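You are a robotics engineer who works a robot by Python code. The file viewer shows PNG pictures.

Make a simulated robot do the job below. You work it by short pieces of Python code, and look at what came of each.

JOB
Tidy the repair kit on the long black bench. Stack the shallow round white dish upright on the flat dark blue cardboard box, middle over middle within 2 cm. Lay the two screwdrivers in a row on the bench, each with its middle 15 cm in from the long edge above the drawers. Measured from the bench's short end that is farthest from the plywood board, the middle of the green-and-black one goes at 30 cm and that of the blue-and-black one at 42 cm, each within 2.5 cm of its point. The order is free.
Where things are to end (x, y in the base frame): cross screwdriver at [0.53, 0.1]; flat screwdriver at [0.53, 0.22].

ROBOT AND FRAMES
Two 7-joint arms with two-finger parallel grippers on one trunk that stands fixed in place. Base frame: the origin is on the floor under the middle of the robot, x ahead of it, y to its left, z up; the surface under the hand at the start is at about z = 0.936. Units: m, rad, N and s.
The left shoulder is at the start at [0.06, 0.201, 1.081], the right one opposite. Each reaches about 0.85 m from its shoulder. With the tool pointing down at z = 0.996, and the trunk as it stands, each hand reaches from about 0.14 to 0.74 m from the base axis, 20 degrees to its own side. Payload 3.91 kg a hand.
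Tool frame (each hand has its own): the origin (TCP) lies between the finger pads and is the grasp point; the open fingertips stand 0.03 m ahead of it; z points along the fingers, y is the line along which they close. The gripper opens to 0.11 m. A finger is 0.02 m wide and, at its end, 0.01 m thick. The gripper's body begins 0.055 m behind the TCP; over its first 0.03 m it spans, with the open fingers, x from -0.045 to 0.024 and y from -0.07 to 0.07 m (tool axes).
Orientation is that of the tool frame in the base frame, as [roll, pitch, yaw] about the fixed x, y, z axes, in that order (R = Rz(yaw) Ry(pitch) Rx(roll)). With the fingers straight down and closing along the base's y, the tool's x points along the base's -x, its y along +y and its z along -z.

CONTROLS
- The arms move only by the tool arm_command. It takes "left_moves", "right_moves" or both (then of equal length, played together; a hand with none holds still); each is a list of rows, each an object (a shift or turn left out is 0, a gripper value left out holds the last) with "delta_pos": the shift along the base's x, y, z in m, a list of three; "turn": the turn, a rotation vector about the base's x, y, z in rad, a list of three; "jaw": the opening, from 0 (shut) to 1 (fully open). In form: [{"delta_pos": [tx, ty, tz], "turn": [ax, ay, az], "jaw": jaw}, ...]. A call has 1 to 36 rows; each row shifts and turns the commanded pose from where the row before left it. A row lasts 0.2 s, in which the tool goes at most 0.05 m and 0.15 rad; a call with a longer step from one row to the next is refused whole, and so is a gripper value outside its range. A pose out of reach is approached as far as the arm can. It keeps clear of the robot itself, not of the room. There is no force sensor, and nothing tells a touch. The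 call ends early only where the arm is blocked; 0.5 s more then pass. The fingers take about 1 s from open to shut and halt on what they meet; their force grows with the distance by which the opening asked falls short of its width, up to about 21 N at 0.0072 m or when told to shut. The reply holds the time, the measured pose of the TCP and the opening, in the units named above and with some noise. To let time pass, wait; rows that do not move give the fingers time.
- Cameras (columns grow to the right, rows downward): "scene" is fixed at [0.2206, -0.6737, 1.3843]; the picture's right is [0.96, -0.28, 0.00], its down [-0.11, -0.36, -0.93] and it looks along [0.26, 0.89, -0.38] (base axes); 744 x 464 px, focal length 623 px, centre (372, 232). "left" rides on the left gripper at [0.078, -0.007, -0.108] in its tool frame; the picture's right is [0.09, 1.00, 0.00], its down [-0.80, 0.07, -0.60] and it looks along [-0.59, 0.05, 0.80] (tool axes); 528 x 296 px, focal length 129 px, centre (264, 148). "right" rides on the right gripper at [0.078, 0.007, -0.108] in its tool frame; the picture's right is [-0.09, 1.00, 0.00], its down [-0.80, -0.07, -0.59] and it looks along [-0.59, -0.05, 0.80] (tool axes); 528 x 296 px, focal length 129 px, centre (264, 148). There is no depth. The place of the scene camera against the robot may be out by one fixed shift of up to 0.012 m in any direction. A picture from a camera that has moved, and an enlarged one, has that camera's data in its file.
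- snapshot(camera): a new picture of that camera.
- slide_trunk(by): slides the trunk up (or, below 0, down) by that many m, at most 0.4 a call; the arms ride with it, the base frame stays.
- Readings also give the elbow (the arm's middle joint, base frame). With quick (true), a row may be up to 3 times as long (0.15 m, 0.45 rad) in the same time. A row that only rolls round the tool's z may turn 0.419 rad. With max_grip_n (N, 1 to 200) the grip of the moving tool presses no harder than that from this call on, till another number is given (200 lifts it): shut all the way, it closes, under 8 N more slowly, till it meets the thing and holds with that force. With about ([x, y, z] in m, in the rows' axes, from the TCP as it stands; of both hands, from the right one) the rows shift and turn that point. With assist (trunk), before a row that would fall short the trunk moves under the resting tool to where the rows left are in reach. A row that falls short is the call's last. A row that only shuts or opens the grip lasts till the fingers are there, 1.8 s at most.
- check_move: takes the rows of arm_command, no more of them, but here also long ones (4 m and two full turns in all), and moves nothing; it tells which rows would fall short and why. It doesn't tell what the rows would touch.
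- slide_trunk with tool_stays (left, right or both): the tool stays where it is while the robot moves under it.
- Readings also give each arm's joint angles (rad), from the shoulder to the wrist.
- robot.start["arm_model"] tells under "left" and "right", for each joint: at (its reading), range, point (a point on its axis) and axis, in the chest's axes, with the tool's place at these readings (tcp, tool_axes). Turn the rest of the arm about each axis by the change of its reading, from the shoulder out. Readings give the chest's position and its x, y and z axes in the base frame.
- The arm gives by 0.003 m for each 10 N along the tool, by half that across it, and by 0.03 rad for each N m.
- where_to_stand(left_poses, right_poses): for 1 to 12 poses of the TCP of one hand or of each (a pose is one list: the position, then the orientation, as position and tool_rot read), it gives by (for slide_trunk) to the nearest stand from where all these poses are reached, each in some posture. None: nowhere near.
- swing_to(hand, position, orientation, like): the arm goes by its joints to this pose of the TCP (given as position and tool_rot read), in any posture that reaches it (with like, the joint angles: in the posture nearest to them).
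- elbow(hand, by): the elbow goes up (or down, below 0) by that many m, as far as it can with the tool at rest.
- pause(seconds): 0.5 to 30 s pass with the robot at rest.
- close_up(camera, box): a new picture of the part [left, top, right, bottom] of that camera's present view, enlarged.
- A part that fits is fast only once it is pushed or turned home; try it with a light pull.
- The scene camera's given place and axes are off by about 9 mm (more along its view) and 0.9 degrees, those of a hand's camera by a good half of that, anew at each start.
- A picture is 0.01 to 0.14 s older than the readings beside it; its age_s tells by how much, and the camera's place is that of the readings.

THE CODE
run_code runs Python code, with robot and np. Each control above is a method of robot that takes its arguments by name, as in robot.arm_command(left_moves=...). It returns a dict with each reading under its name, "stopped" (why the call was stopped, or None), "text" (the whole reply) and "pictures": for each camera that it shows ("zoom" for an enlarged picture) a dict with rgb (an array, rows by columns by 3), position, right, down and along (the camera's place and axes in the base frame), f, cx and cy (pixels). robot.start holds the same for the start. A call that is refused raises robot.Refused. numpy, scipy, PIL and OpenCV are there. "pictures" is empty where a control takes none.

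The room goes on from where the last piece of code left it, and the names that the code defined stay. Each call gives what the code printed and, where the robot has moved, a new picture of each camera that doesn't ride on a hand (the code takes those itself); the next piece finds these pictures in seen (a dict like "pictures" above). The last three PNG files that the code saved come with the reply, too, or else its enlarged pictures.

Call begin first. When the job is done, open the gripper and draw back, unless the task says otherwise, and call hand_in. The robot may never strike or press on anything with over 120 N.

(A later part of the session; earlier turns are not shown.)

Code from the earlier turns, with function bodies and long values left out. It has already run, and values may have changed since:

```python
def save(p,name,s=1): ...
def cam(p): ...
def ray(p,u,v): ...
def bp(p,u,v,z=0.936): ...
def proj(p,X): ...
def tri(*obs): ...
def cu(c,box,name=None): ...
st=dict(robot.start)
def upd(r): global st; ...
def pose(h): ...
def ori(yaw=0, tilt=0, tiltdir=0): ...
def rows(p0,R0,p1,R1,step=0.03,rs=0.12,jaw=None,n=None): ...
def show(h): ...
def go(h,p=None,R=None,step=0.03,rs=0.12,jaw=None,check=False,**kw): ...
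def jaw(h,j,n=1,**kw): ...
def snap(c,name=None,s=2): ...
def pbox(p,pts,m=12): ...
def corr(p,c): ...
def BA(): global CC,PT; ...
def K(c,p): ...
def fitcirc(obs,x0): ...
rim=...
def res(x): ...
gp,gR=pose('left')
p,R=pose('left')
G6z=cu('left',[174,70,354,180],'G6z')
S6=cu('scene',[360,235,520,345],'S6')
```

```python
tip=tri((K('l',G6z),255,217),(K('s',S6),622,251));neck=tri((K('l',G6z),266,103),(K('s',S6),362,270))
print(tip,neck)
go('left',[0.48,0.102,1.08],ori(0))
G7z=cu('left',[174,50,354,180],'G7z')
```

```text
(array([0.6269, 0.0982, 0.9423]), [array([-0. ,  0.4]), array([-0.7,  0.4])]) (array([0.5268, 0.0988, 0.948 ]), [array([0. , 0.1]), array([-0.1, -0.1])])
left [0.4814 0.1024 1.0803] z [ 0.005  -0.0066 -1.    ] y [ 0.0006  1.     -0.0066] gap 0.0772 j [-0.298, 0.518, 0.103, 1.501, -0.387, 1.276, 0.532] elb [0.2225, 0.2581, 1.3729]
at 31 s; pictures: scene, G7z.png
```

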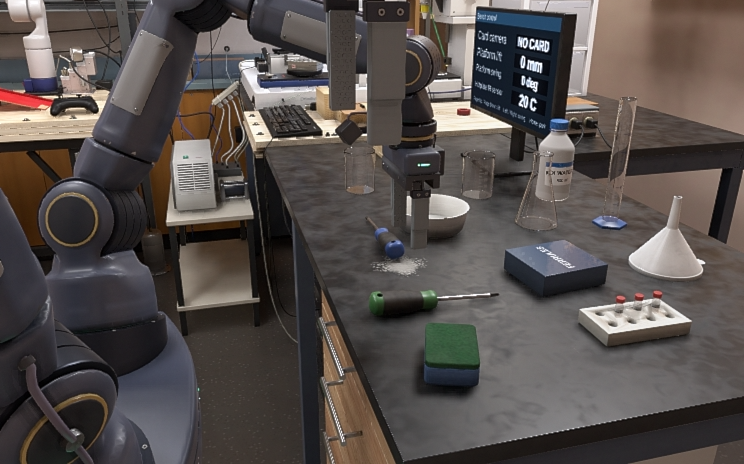

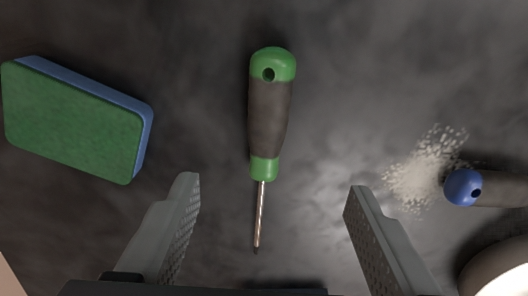

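```python
k=K('l',G7z)
print(bp(k,274,46,.953),bp(k,270,105,.952),bp(k,263,181,.948),bp(k,255,254,.942))
go('left',[0.468,0.0995,1.0],ori(0),jaw=0.55)
go('left',[0.468,0.0995,0.969],ori(0),step=0.008)
G8z=cu('left',[174,70,354,180],'G8z')
S8=cu('scene',[360,260,460,330],'S8')
```

```text
[0.4222 0.0989 0.953 ] [0.4613 0.0999 0.952 ] [0.5294 0.0999 0.948 ] [0.6258 0.0985 0.942 ]
left [0.4683 0.0985 0.9998] z [ 0.001   0.0066 -1.    ] y [-0.0026  1.      0.0066] gap 0.0605 j [-0.283, 0.593, 0.068, 1.669, -0.435, 1.045, 0.592] elb [0.2435, 0.2461, 1.362]
left [0.4666 0.1007 0.9682] z [-0.001  -0.0056 -1.    ] y [-0.0026  1.     -0.0056] gap 0.0605 j [-0.237, 0.639, 0.086, 1.705, -0.468, 0.963, 0.613] elb [0.2556, 0.2513, 1.3504]
at 33 s; pictures: scene, G8z.png, S8.png
```

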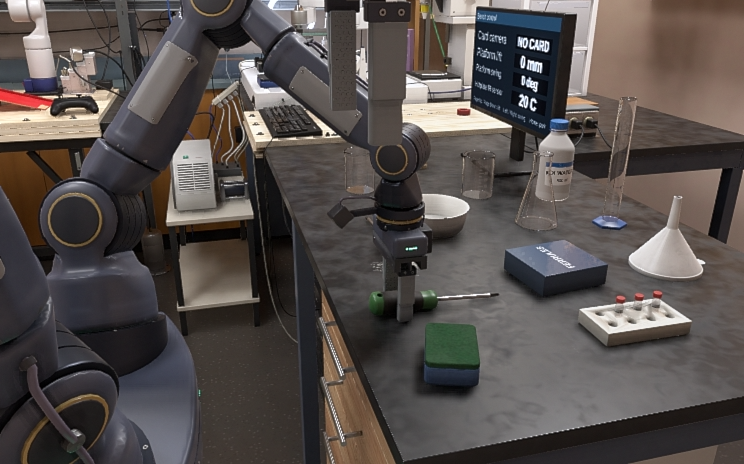

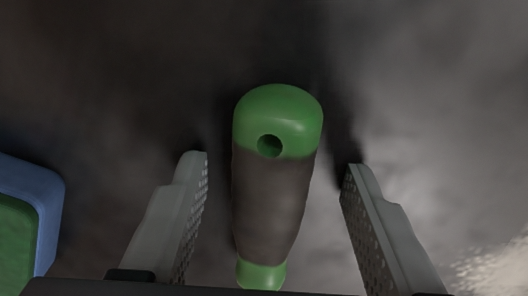

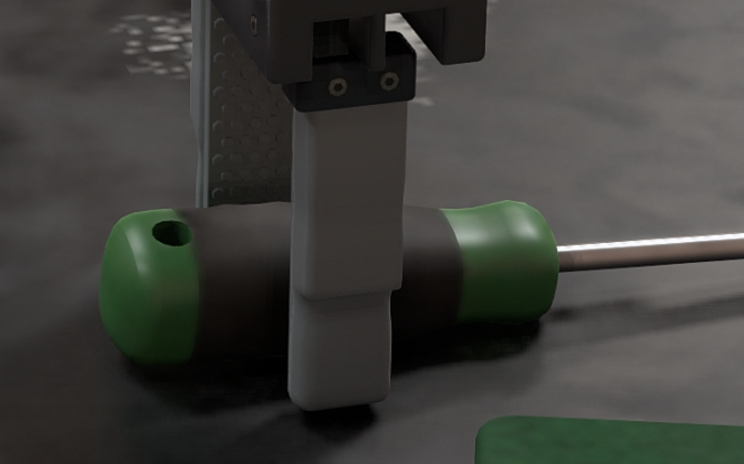

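```python
jaw('left',0.0,2,max_grip_n=14)
p,R=pose('left')
go('left',[p[0],p[1],0.979],ori(0),step=0.006)
go('left',[p[0]+0.014,0.102,0.979],ori(0),step=0.006)
Ga=cu('left',[174,70,354,180],'Ga')
upd(robot.pause(seconds=4));show('left')
Gb=cu('left',[174,70,354,180],'Gb')
S8=cu('scene',[360,260,510,330],'S8')
```

```text
left [0.4678 0.1011 0.9673] z [ 0.001  -0.0056 -1.    ] y [-0.0026  1.     -0.0056] gap 0.0337 j [-0.239, 0.637, 0.084, 1.709, -0.469, 0.96, 0.614] elb [0.2548, 0.2505, 1.3515]
left [0.468  0.1022 0.9798] z [ 0.002   0.0026 -1.    ] y [0.0086 1.     0.0026] gap 0.0337 j [-0.246, 0.62, 0.089, 1.695, -0.466, 0.997, 0.602] elb [0.2493, 0.2526, 1.3576]
left [0.4808 0.1012 0.9801] z [-0.001   0.0036 -1.    ] y [-0.0006  1.      0.0036] gap 0.0337 j [-0.241, 0.651, 0.086, 1.641, -0.461, 1.018, 0.592] elb [0.2584, 0.246, 1.3493]
left [0.4805 0.1011 0.98  ] z [-0.001   0.0036 -1.    ] y [-0.0026  1.      0.0036] gap 0.0337 j [-0.241, 0.651, 0.086, 1.641, -0.461, 1.016, 0.592] elb [0.2584, 0.246, 1.3493]
at 41 s; pictures: scene, Ga.png, Gb.png, S8.png
```

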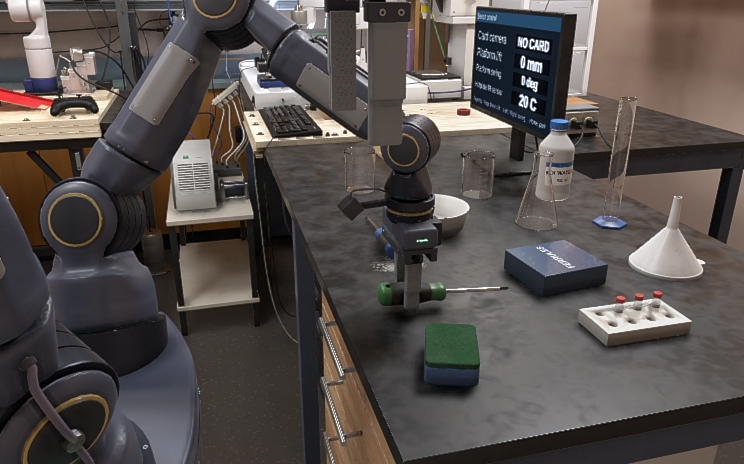

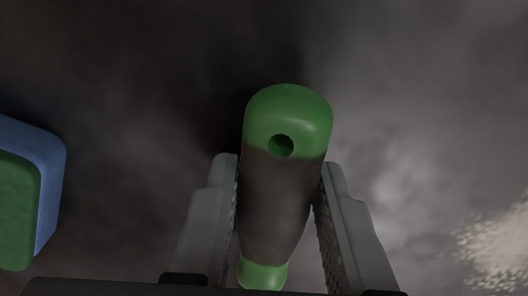

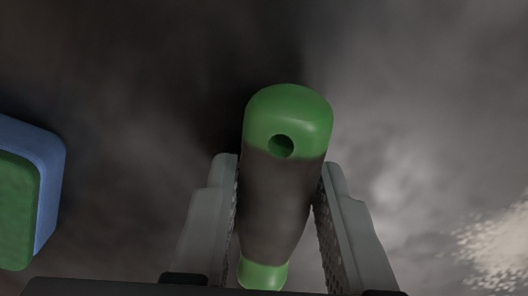

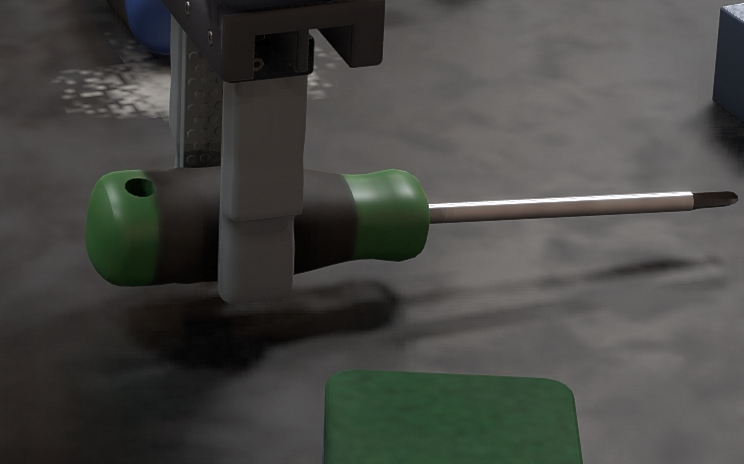

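```python
go('left',[0.4805,0.1012,0.968],ori(0),step=0.004)
jaw('left',0.55,2)
go('left',[0.4805,0.1012,1.06],ori(0),step=0.025)
G9z=cu('left',[174,50,354,180],'G9z')
go('left',[0.517,0.317,1.06],ori(90))
go('left',[0.517,0.317,1.03],ori(90))
B1z=cu('left',[174,60,354,180],'B1z')
S9=cu('scene',[335,190,515,330],'S9')
```

```text
left [0.4798 0.1002 0.9672] z [-0.005  -0.0026 -1.    ] y [ 0.0006  1.     -0.0026] gap 0.0337 j [-0.234, 0.667, 0.084, 1.653, -0.463, 0.986, 0.593] elb [0.2619, 0.2458, 1.3462]
left [0.4798 0.1015 0.967 ] z [-0.007  -0.0026 -1.    ] y [ 0.0006  1.     -0.0026] gap 0.0601 j [-0.232, 0.67, 0.082, 1.655, -0.463, 0.983, 0.592] elb [0.2671, 0.2474, 1.3477]
left [0.4826 0.1026 1.0609] z [ 0.     -0.0056 -1.    ] y [-0.0016  1.     -0.0056] gap 0.0601 j [-0.278, 0.543, 0.115, 1.527, -0.403, 1.234, 0.545] elb [0.2277, 0.2542, 1.3698]
left [0.5174 0.3148 1.0602] z [-0.0066  0.004  -1.    ] y [-1.      0.0052  0.0066] gap 0.0601 j [-0.098, 0.501, -0.286, 1.363, -0.225, 1.251, 1.482] elb [0.2218, 0.2905, 1.3626]
left [0.5157 0.3174 1.0292] z [ 0.0016  0.001  -1.    ] y [-1.     -0.0048 -0.0016] gap 0.0601 j [-0.075, 0.525, -0.291, 1.421, -0.218, 1.157, 1.482] elb [0.2312, 0.2892, 1.3604]
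at 49 s; pictures: scene, G9z.png, B1z.png, S9.png
```

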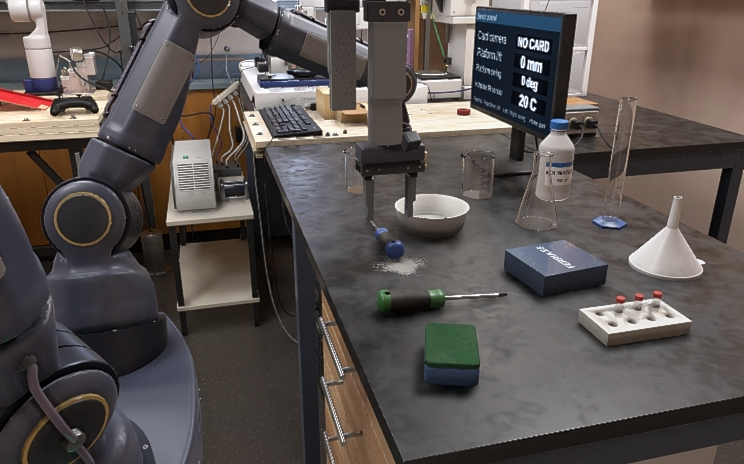

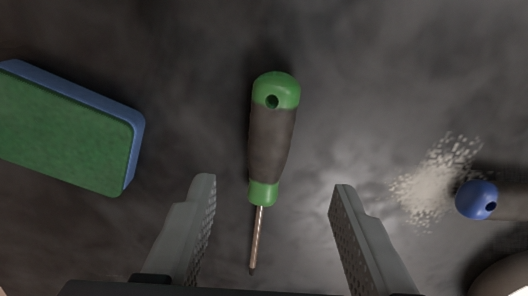

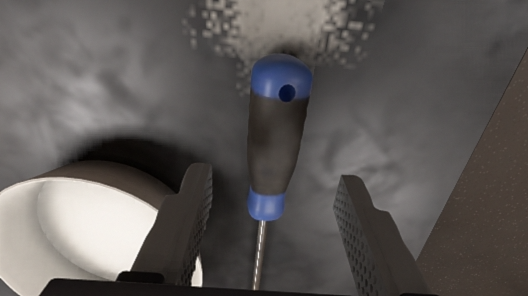

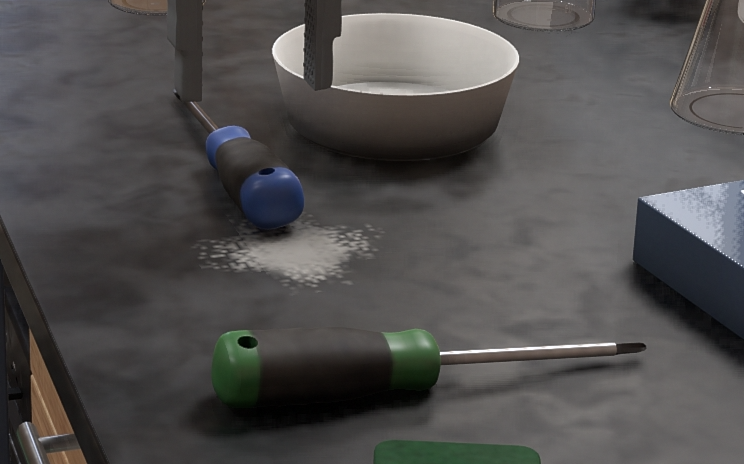

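```python
k=K('l',G9z);e=bp(k,277,71,.953);t=bp(k,252,274,.942);print('green',e,t,(e+t)/2)
k=K('l',B1z);print('blue',bp(k,283,53,.952),bp(k,276,130,.951),bp(k,264,220,.948),bp(k,257,289,.945))
go('left',[0.5165,0.313,1.0],ori(90),jaw=0.55,step=0.015)
go('left',[0.5165,0.313,0.969],ori(90),step=0.008)
B2z=cu('left',[174,70,354,180],'B2z')
S10=cu('scene',[345,190,465,280],'S10')
```

```text
green [0.4351 0.1005 0.953 ] [0.6384 0.0958 0.942 ] [0.5368 0.0982 0.9475]
blue [0.517  0.2665 0.952 ] [0.516  0.3084 0.951 ] [0.517  0.3788 0.948 ] [0.5163 0.4589 0.945 ]
left [0.5177 0.3116 0.9993] z [-0.0006  0.002  -1.    ] y [-1.     -0.0048  0.0006] gap 0.0601 j [-0.065, 0.567, -0.293, 1.459, -0.215, 1.077, 1.491] elb [0.2422, 0.289, 1.3541]
left [0.5174 0.3131 0.9688] z [-0.0006 -0.001  -1.    ] y [-1.      0.0042  0.0006] gap 0.0601 j [-0.04, 0.609, -0.295, 1.494, -0.211, 0.997, 1.477] elb [0.2536, 0.2897, 1.344]
at 51 s; pictures: scene, B2z.png, S10.png
```

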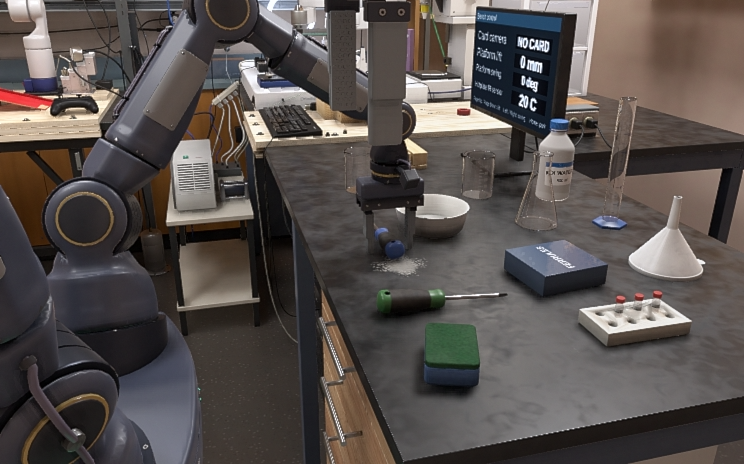

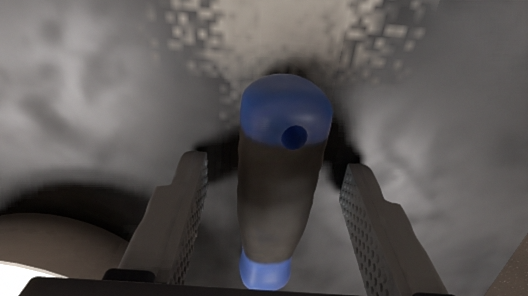

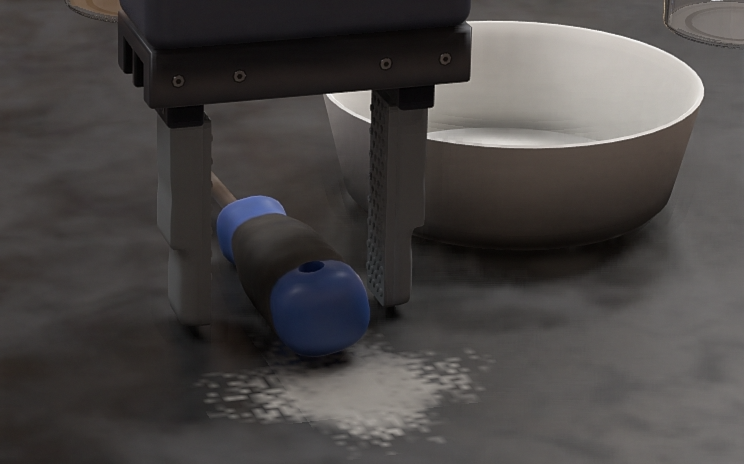

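```python
jaw('left',0.0,2,max_grip_n=14)
bgp,_=pose('left')
go('left',[bgp[0],bgp[1],0.989],ori(90),step=0.007)
Ba=cu('left',[174,70,354,180],'Ba')
if st['left_finger_gap']>0.028:
    go('left',[0.45,0.20,0.989],ori(90),step=0.015)
Bb=cu('left',[174,70,354,180],'Bb')
```

```text
left [0.5168 0.3131 0.9698] z [ 0.0036 -0.     -1.    ] y [-1.      0.0042 -0.0036] gap 0.0335 j [-0.038, 0.606, -0.295, 1.496, -0.209, 0.995, 1.477] elb [0.2564, 0.2861, 1.3453]
left [0.5144 0.3133 0.9885] z [ 0.0016 -0.002  -1.    ] y [-1.      0.0042 -0.0016] gap 0.0335 j [-0.054, 0.576, -0.295, 1.48, -0.209, 1.045, 1.477] elb [0.2429, 0.2921, 1.348]
left [0.4509 0.2008 0.9911] z [-0.0076  0.001  -1.    ] y [-1.     -0.0048  0.0076] gap 0.0335 j [-0.302, 0.469, -0.26, 1.789, -0.286, 0.948, 1.817] elb [0.2065, 0.2628, 1.3802]
at 56 s; pictures: scene, Ba.png, Bb.png
```

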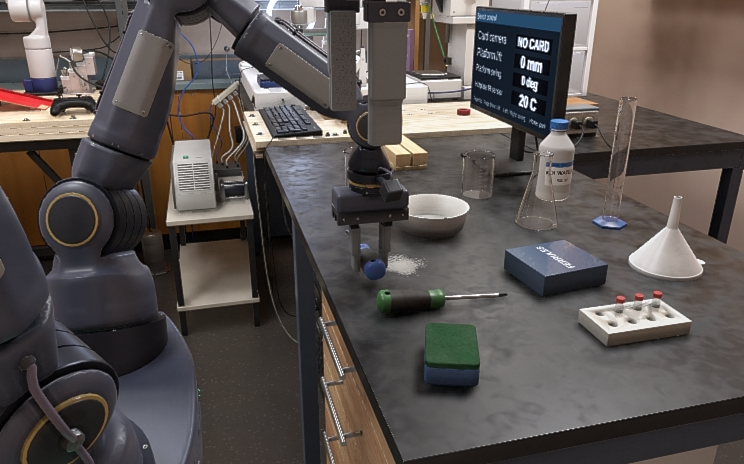

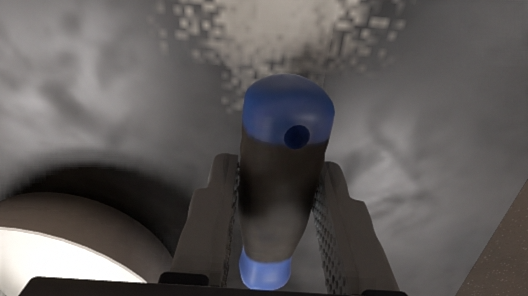

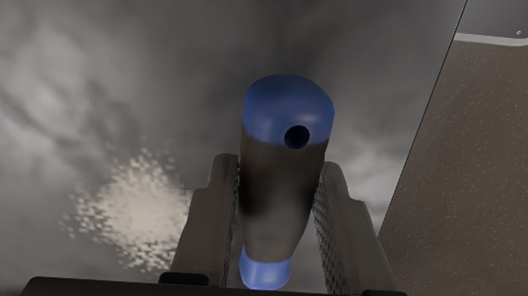

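```python
go('left',[0.45,0.20,0.989],ori(0),rs=0.08)
go('left',[0.4745,0.222,0.985],ori(0),step=0.012)
Bc=cu('left',[174,70,354,180],'Bc')
S11=cu('scene',[335,200,515,330],'S11')
```

```text
left [0.4509 0.1996 0.9883] z [-0.002   0.0016 -1.    ] y [-0.0016  1.      0.0016] gap 0.0335 j [-0.066, 0.459, 0.047, 1.798, -0.452, 0.976, 0.384] elb [0.2121, 0.2964, 1.3718]
left [0.474  0.2224 0.9849] z [-0.002   0.0016 -1.    ] y [-0.0036  1.      0.0016] gap 0.0335 j [-0.016, 0.503, 0.037, 1.709, -0.445, 0.997, 0.309] elb [0.2213, 0.2994, 1.3592]
at 62 s; pictures: scene, Bc.png, S11.png
```

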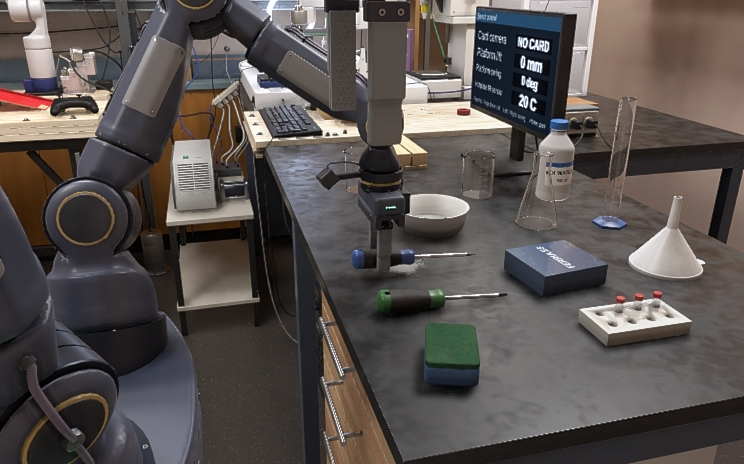

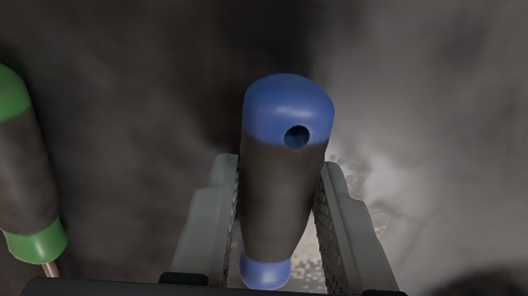

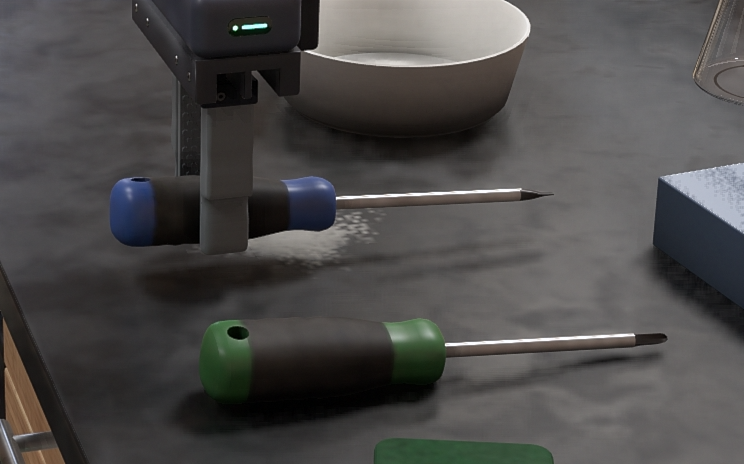

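```python
go('left',[0.4745,0.222,0.969],ori(0),step=0.004)
jaw('left',0.55,2)
p,R=pose('left')
go('left',[p[0],p[1],1.08],ori(0),step=0.025)
Bd=cu('left',[154,50,354,180],'Bd')
S12=cu('scene',[335,200,515,330],'S12')
```

```text
left [0.4762 0.2225 0.9693] z [ 0.0009 -0.0096 -1.    ] y [ 0.0056  0.9999 -0.0096] gap 0.0335 j [0.0, 0.527, 0.035, 1.723, -0.447, 0.949, 0.3] elb [0.2301, 0.3012, 1.3568]
left [0.4747 0.2225 0.9692] z [ 0.0009 -0.0096 -1.    ] y [ 0.0056  0.9999 -0.0096] gap 0.06 j [0.0, 0.527, 0.035, 1.724, -0.449, 0.948, 0.298] elb [0.2301, 0.3012, 1.3568]
left [0.4744 0.2214 1.0804] z [ 0.002  -0.0006 -1.    ] y [-0.0046  1.     -0.0006] gap 0.06 j [-0.072, 0.38, 0.068, 1.566, -0.393, 1.265, 0.271] elb [0.1848, 0.3011, 1.3789]
at 65 s; pictures: scene, Bd.png, S12.png
```

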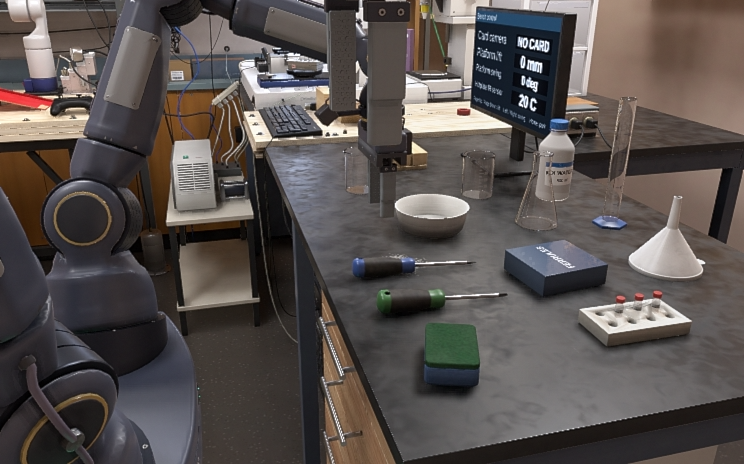

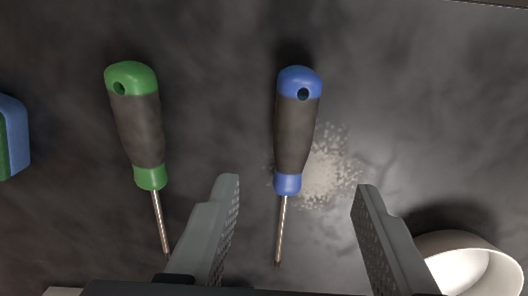

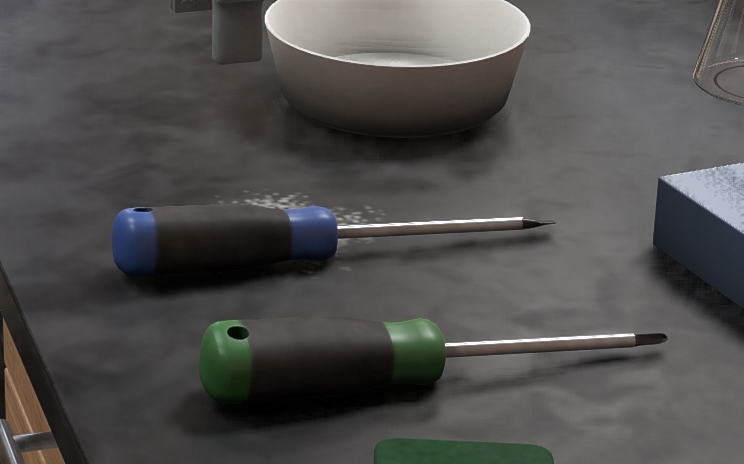

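```python
k=K('l',Bd);e=bp(k,300,65,.952);t=tri((k,277,265),(K('s',S12),555,223));print('blue',e,t,(e+t[0])/2)
RD=ori(90,13,0)
zt=RD.apply([0,0,1]);print(zt,RD.apply([0,1,0]))
DG=np.array([0.5595,0.406,0.979])
go('left',DG-zt*0.065,RD,jaw=0.32)
D1=cu('left',[154,60,354,180],'D1')
S13=cu('scene',[370,150,490,250],'S13')
```

```text
blue [0.4273 0.2232 0.952 ] (array([0.6425, 0.2205, 0.9382]), [array([-0.1,  1.8]), array([-3.,  3.])]) [0.5349 0.2218 0.9451]
[ 0.225   0.     -0.9744] [-0.9744  0.     -0.225 ]
left [0.5428 0.4077 1.0425] z [ 0.2208 -0.0021 -0.9753] y [-0.9753  0.0049 -0.2208] gap 0.035 j [0.15, 0.485, -0.237, 1.347, -0.159, 0.991, 1.251] elb [0.2169, 0.3273, 1.3535]
at 69 s; pictures: scene, D1.png, S13.png
```

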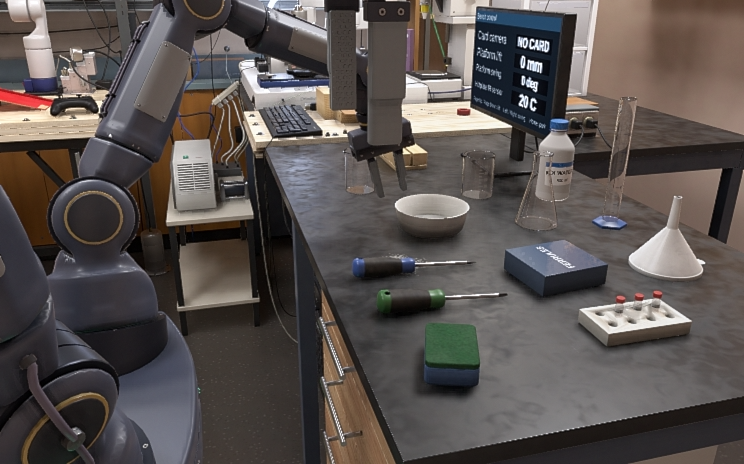

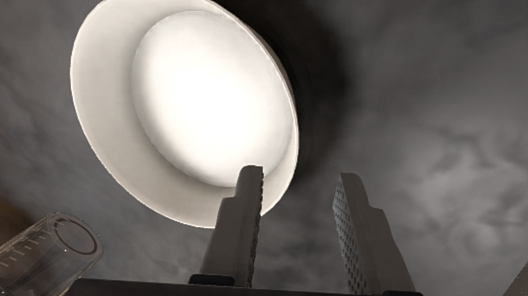

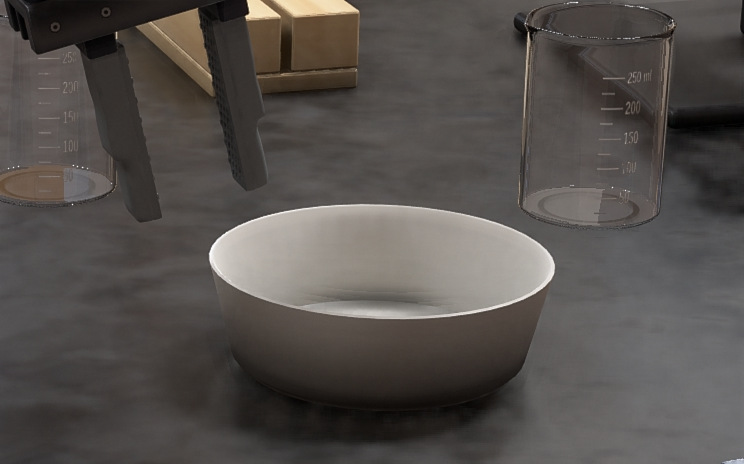

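```python
rim2=[('l',D1,[(70,70),(85,18),(97,155),(150,208),(200,227),(280,200),(299,140),(285,78),(245,25)])]
print(fitcirc(rim+rim2,[.63,.4,.98,.07]))
print([np.round(np.linalg.norm(bp(K('l',D1),u,v,.98)[:2]-[.6303,.4067]),4) for u,v in rim2[0][2]])
go('left',DG-zt*0.035,RD,step=0.012)
D2=cu('left',[154,60,354,180],'D2')
go('left',DG,RD,step=0.008)
D3=cu('left',[154,60,354,180],'D3')
S14=cu('scene',[370,160,490,250],'S14')
```

```text
(array([0.6298, 0.4057, 0.9801, 0.0721]), np.float64(0.0035279667385171576))
[np.float64(0.0733), np.float64(0.0742), np.float64(0.0713), np.float64(0.071), np.float64(0.0709), np.float64(0.0728), np.float64(0.0737), np.float64(0.0747), np.float64(0.0745)]
left [0.5529 0.4059 1.0117] z [ 0.2208 -0.0012 -0.9753] y [-0.9753  0.001  -0.2208] gap 0.035 j [0.166, 0.546, -0.236, 1.346, -0.147, 0.932, 1.25] elb [0.2319, 0.3296, 1.3405]
left [0.5599 0.4054 0.9799] z [ 0.2256 -0.003  -0.9742] y [-0.9742 -0.0046 -0.2256] gap 0.035 j [0.187, 0.604, -0.236, 1.36, -0.133, 0.85, 1.248] elb [0.2477, 0.3316, 1.3329]
at 71 s; pictures: scene, D2.png, D3.png, S14.png
```

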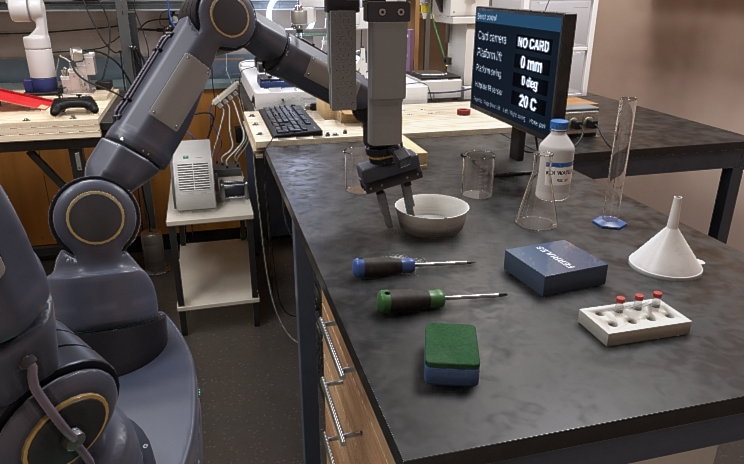

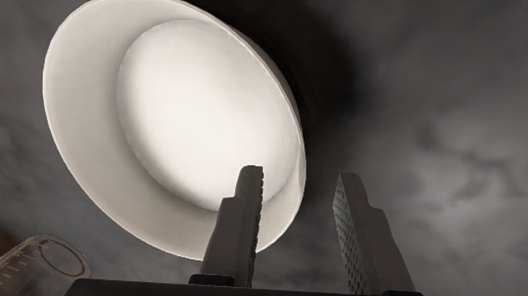

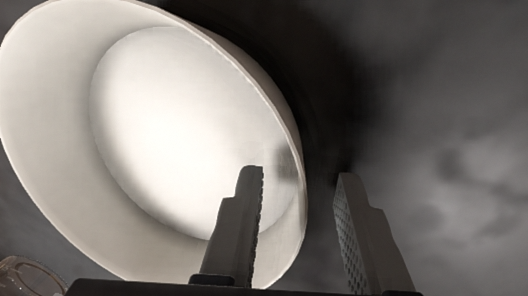

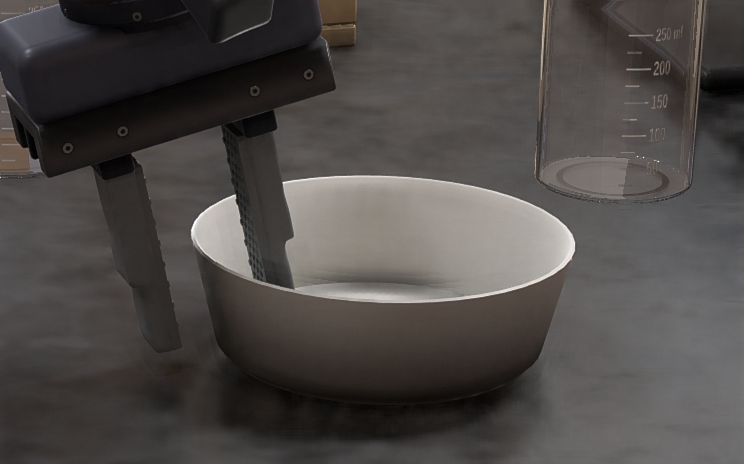

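```python
jaw('left',0.12,2,max_grip_n=200)
jaw('left',0.0,3)
dgp,dgR=pose('left')
D4=cu('left',[134,50,354,180],'D4')
go('left',dgp+[0,0,0.015],RD,step=0.005)
upd(robot.pause(seconds=1.5));show('left')
D5=cu('left',[134,50,354,180],'D5')
S15=cu('scene',[370,160,490,250],'S15')
```

```text
left [0.5594 0.4053 0.9804] z [ 0.2314  0.0059 -0.9728] y [-0.9728 -0.0076 -0.2315] gap 0.0131 j [0.18, 0.602, -0.241, 1.367, -0.14, 0.843, 1.255] elb [0.2483, 0.3298, 1.3307]
left [0.5599 0.4044 0.9802] z [ 0.2314  0.004  -0.9728] y [-0.9728 -0.0081 -0.2315] gap 0.0023 j [0.182, 0.6, -0.239, 1.367, -0.138, 0.843, 1.255] elb [0.2494, 0.3295, 1.3334]
left [0.5591 0.4047 0.9967] z [ 0.2237 -0.0005 -0.9747] y [-0.9747  0.0021 -0.2237] gap 0.0023 j [0.171, 0.583, -0.239, 1.347, -0.14, 0.89, 1.248] elb [0.2443, 0.3267, 1.335]
left [0.5593 0.4048 0.9966] z [ 0.2247 -0.0005 -0.9744] y [-0.9744  0.0021 -0.2247] gap 0.0023 j [0.171, 0.583, -0.239, 1.347, -0.14, 0.888, 1.248] elb [0.2443, 0.3267, 1.335]
at 76 s; pictures: scene, D4.png, D5.png, S15.png
```

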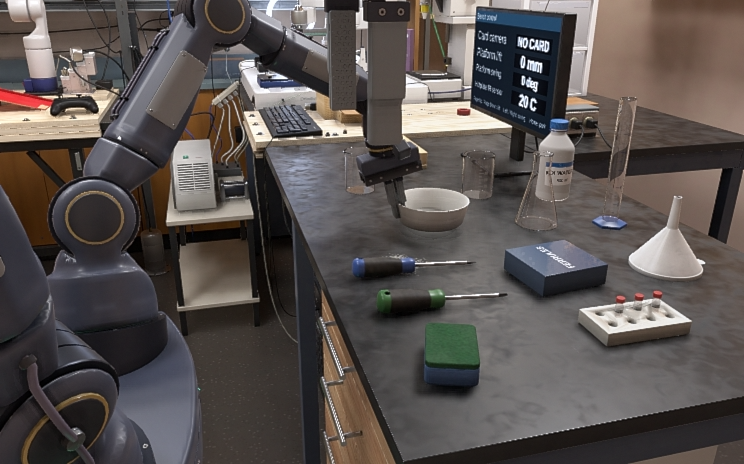

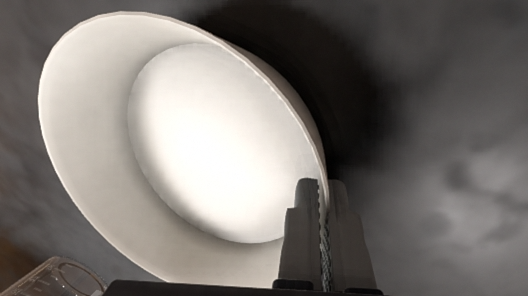

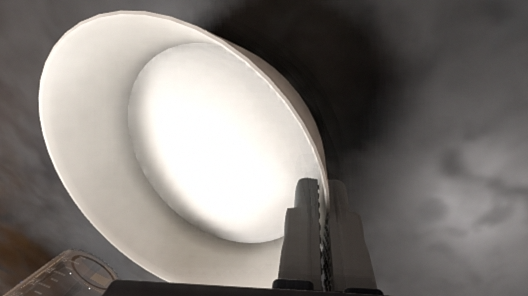

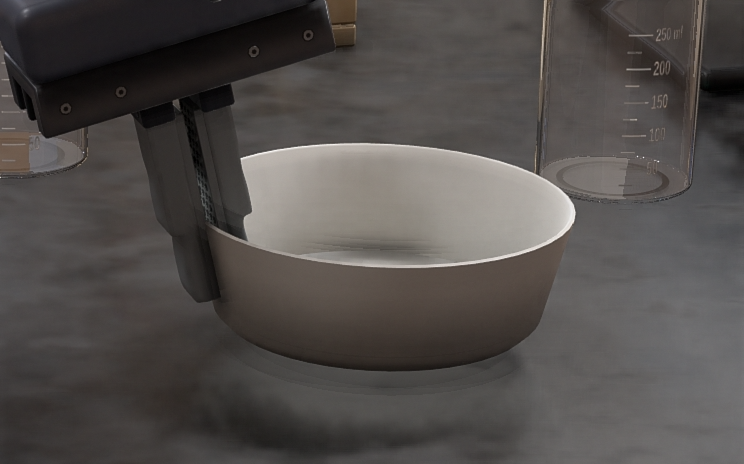

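```python
T=np.array([0.678,0.145,1.035])
go('left',T,RD,check=True)
go('left',[0.575,0.37,1.035],RD,step=0.012)
if st['left_finger_gap']>0.001: go('left',T,RD,step=0.015)
D6=cu('left',[134,50,354,180],'D6')
S16=cu('scene',[480,190,630,305],'S16')
```

```text
every row is in reach
left [0.575  0.3708 1.0336] z [ 0.2247 -0.0005 -0.9744] y [-0.9744  0.0021 -0.2247] gap 0.0023 j [0.068, 0.569, -0.248, 1.288, -0.164, 0.988, 1.34] elb [0.2445, 0.3104, 1.3437]
left [0.6772 0.1429 1.0352] z [ 0.2247 -0.0005 -0.9744] y [-0.9744  0.0021 -0.2247] gap 0.0023 j [-0.288, 0.965, -0.257, 0.84, -0.178, 1.178, 1.742] elb [0.3253, 0.1922, 1.2897]
at 82 s; pictures: scene, D6.png, S16.png
```

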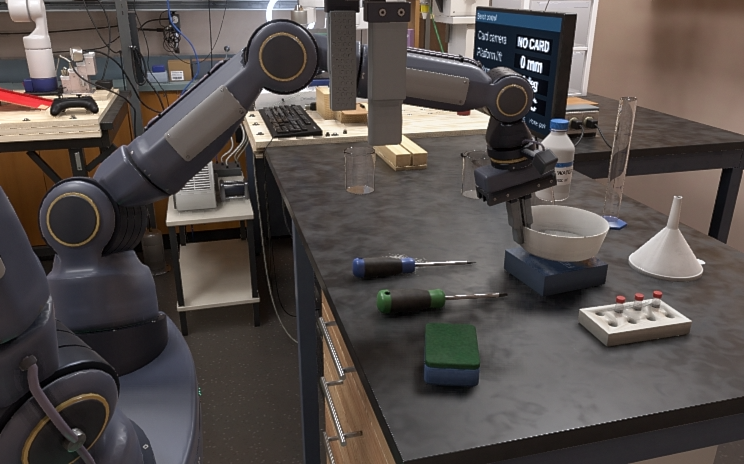

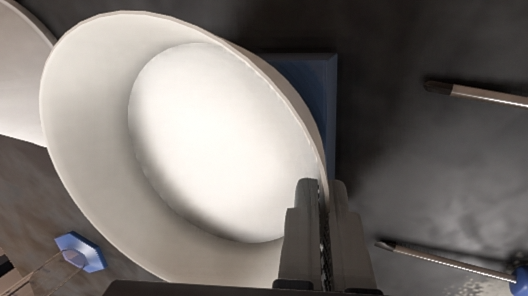

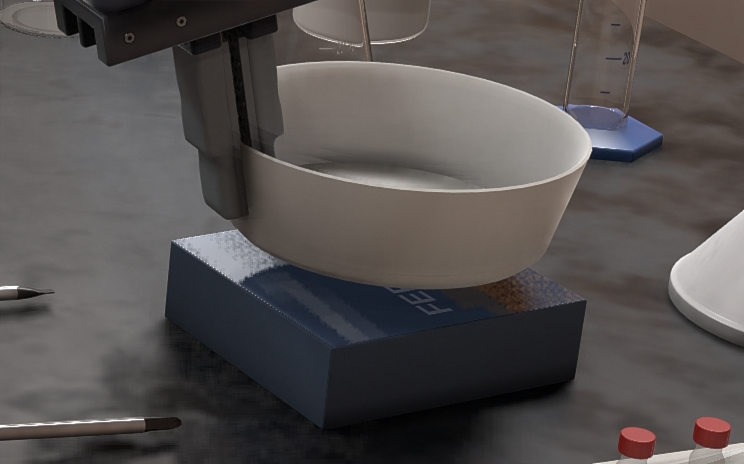

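```python
print('A',proj(K('l',D6),PT['A']),proj(K('l',D6),PT['A0']))
print(fitcirc([('l',D6,[(39,100),(60,37),(125,11),(220,40),(290,105),(325,175),(70,190),(160,277)]),('s',S16,[(592,147),(345,61),(440,193),(300,172),(540,182),(500,81)])],[.748,.146,1.035,.072]))
go('left',[0.678,0.145,1.022],RD,step=0.005)
go('left',[0.678,0.145,1.014],RD,step=0.003)
D7=cu('left',[134,50,354,180],'D7')
S17=cu('scene',[480,190,630,305],'S17')
```

```text
A [323.209   61.9248] [332.7254  54.9631]
(array([0.7448, 0.1398, 1.0372, 0.0712]), np.float64(0.003295448568081283))
left [0.6788 0.146  1.024 ] z [ 0.2247 -0.0005 -0.9744] y [-0.9744  0.0021 -0.2247] gap 0.0023 j [-0.279, 0.974, -0.258, 0.859, -0.178, 1.145, 1.738] elb [0.3277, 0.195, 1.2859]
left [0.6791 0.1459 1.0138] z [ 0.2276  0.0016 -0.9738] y [-0.9738 -0.0025 -0.2276] gap 0.0023 j [-0.278, 0.977, -0.26, 0.88, -0.176, 1.117, 1.747] elb [0.3271, 0.1937, 1.2848]
at 84 s; pictures: scene, D7.png, S17.png
```

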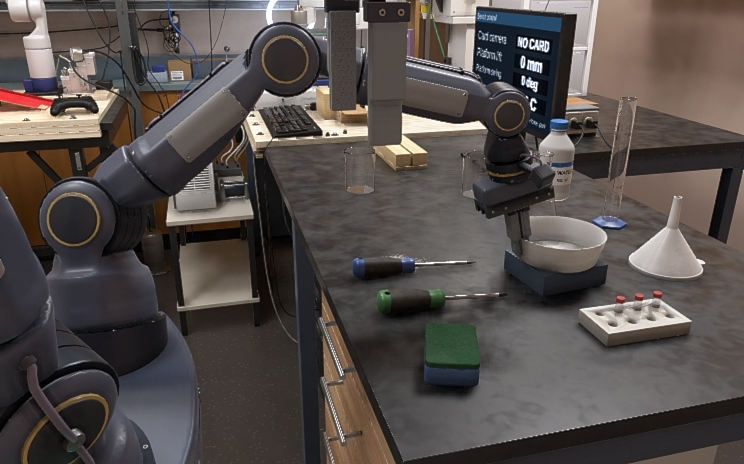

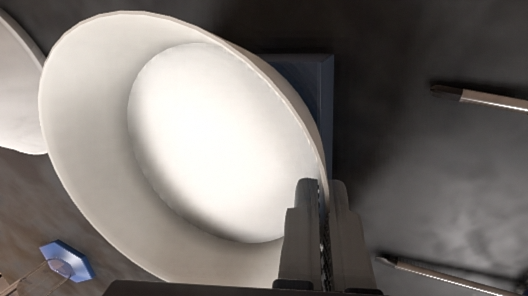

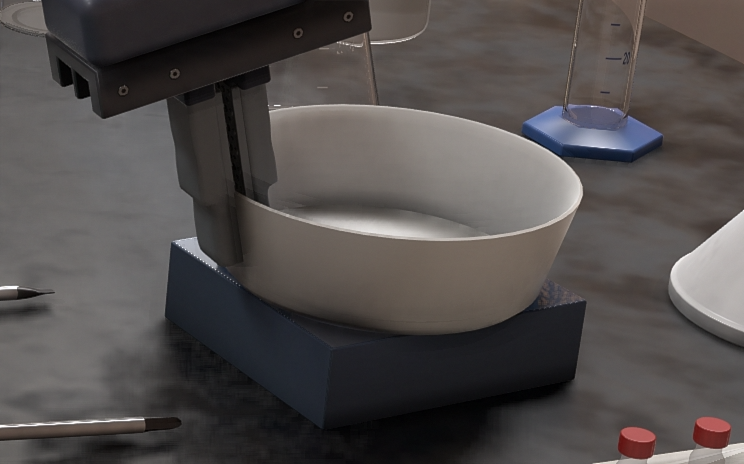

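```python
jaw('left',0.08,3)
jaw('left',0.27,3)
p,R=pose('left')
go('left',p-zt*0.07,RD,step=0.012)
go('left',[0.62,0.145,1.13],ori(0,8))
D8=cu('left',[204,85,324,175],'D8')
S18=cu('scene',[480,190,630,305],'S18')
```

```text
left [0.6782 0.1459 1.0121] z [ 0.2208  0.002  -0.9753] y [-0.9753 -0.0045 -0.2208] gap 0.0088 j [-0.278, 0.984, -0.26, 0.876, -0.176, 1.124, 1.749] elb [0.3295, 0.1919, 1.2842]
left [0.6786 0.1455 1.0123] z [ 0.2208  0.002  -0.9753] y [-0.9753 -0.0045 -0.2208] gap 0.0301 j [-0.276, 0.986, -0.26, 0.871, -0.176, 1.129, 1.747] elb [0.3301, 0.1937, 1.2812]
left [0.6617 0.1458 1.0817] z [ 0.2295 -0.0015 -0.9733] y [-0.9733  0.0019 -0.2295] gap 0.0301 j [-0.325, 0.88, -0.267, 0.859, -0.18, 1.244, 1.74] elb [0.3065, 0.1973, 1.311]
left [0.6206 0.1461 1.1284] z [ 0.1366  0.0035 -0.9906] y [0.0001 1.     0.0036] gap 0.0301 j [-0.244, 0.782, 0.028, 0.862, -0.398, 1.459, 0.276] elb [0.2918, 0.2299, 1.3279]
at 92 s; pictures: scene, D8.png, S18.png
```

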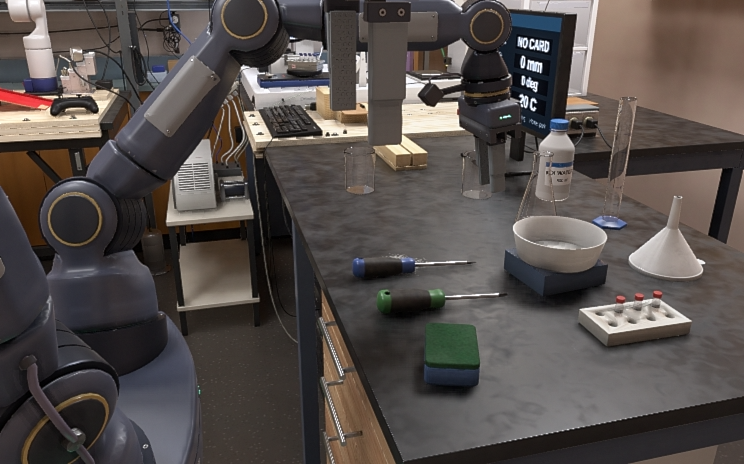

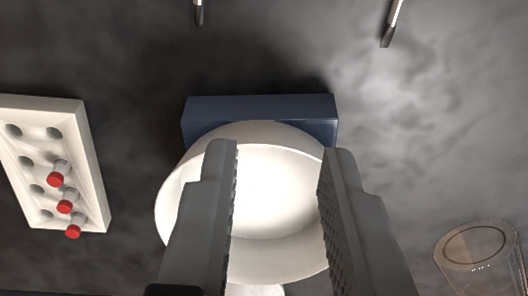

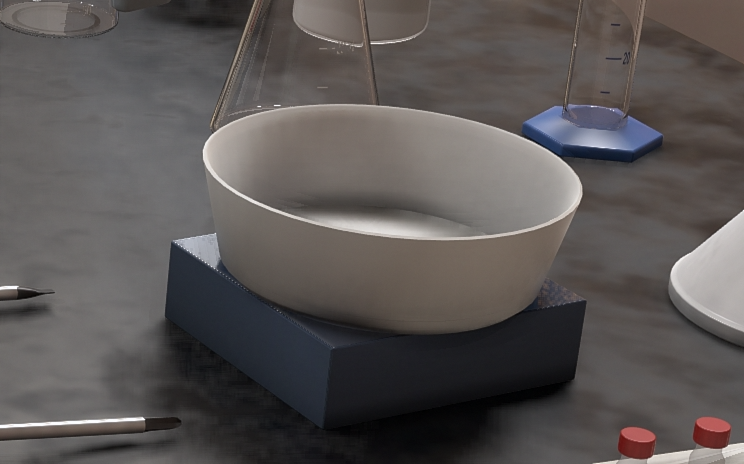

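```python
jaw('left',1.0,2)
D9=cu('left',[204,85,324,175],'D9')
go('left',[0.50,0.17,1.15],ori(0))
F1=cu('left',[164,60,364,180],'F1')
go('left',[0.36,0.38,1.20],ori(0))
upd(robot.pause(seconds=2))
SF=cu('scene',[330,170,630,400],'SF')
```

```text
left [0.6203 0.1459 1.128 ] z [ 0.1415  0.0024 -0.9899] y [0.0012 1.     0.0026] gap 0.1092 j [-0.244, 0.777, 0.028, 0.873, -0.398, 1.45, 0.278] elb [0.2947, 0.2298, 1.3262]
left [0.4996 0.1678 1.1515] z [-0.001   0.0026 -1.    ] y [-0.0026  1.      0.0026] gap 0.1092 j [-0.26, 0.457, 0.03, 1.295, -0.353, 1.499, 0.337] elb [0.2029, 0.2721, 1.3806]
left [0.3599 0.3804 1.199 ] z [-0.003   0.0006 -1.    ] y [-0.0026  1.      0.0006] gap 0.1092 j [0.038, -0.017, -0.147, 1.503, -0.347, 1.592, -0.199] elb [0.0553, 0.3161, 1.3997]
at 100 s; pictures: scene, D9.png, F1.png, SF.png
```

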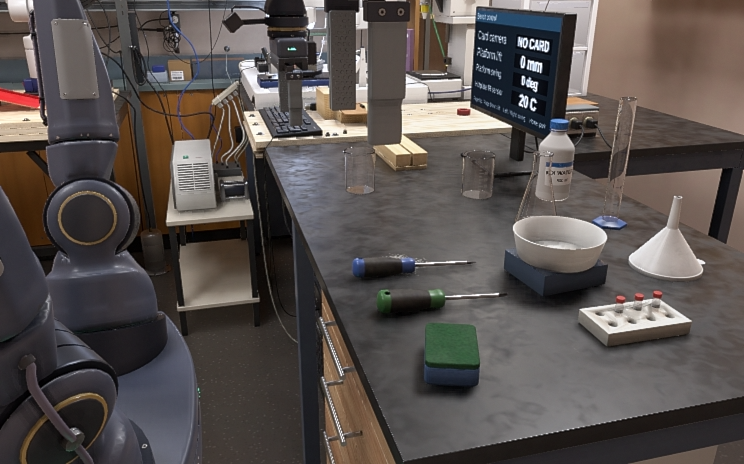

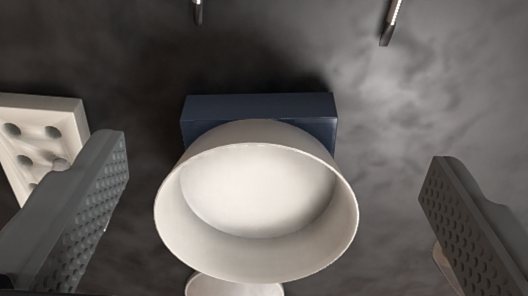

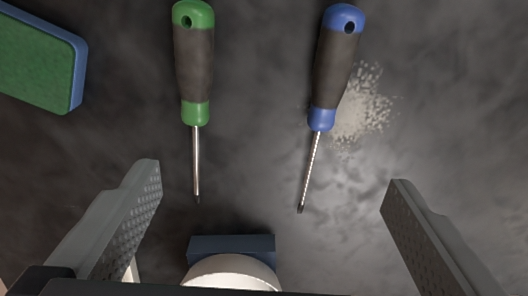

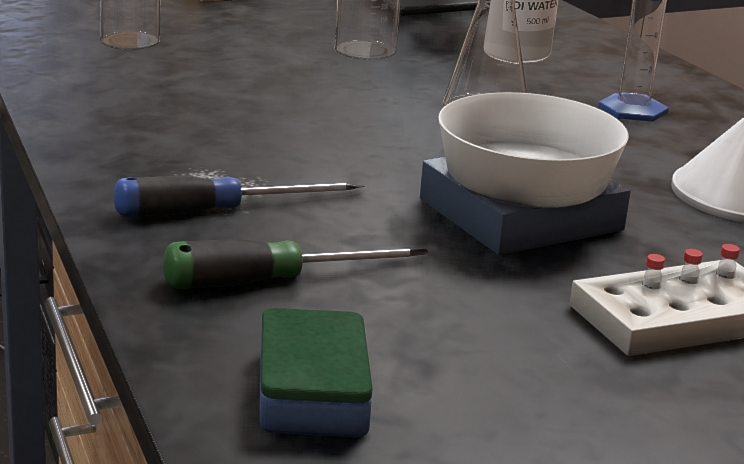

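```python
c,err=fitcirc([('l',D9,[(154,213),(359,213),(256,142),(256,284),(185,163),(328,163),(185,264),(328,264)]),('s',S18,[(203,152),(582,190),(345,104),(440,240),(280,214),(530,230),(490,123)])],[.748,.146,1.015,.072])
bc=np.mean([PT[k] for k in 'ABCD'],0)
print('dish',c,err,'box',bc,'off',np.linalg.norm(c[:2]-bc[:2]))
print('box corners now',bp(K('l',D9),180,122,.971),bp(K('l',D9),338,117,.971),PT['A'],PT['B'])
k=K('l',F1)
for n,e,t,T in(('green',(193,0),(197,204),(.53,.1)),('blue',(345,3),(299,213),(.53,.22))):
    m=(bp(k,*e,.953)+bp(k,*t,.941))/2;print(n,m,np.linalg.norm(m[:2]-T),'from corner',m[:2]-PT['corner'][:2])
```

```text
dish [0.7472 0.1438 1.0167 0.072 ] 0.002566888938421788 box [0.7482 0.1463 0.9708] off 0.0027783332287118776
box corners now [0.6955 0.0858 0.971 ] [0.6817 0.1946 0.971 ] [0.6951 0.0853 0.9711] [0.6822 0.1934 0.9709]
green [0.5363 0.099  0.947 ] 0.0064125005180253125 from corner [0.1585 0.293 ]
blue [0.5336 0.2212 0.947 ] 0.0037621254880886848 from corner [0.1558 0.4151]
at 100 s; pictures: none, as the robot has not moved
```

Request:
hand_in()

```text
Handed in.
```

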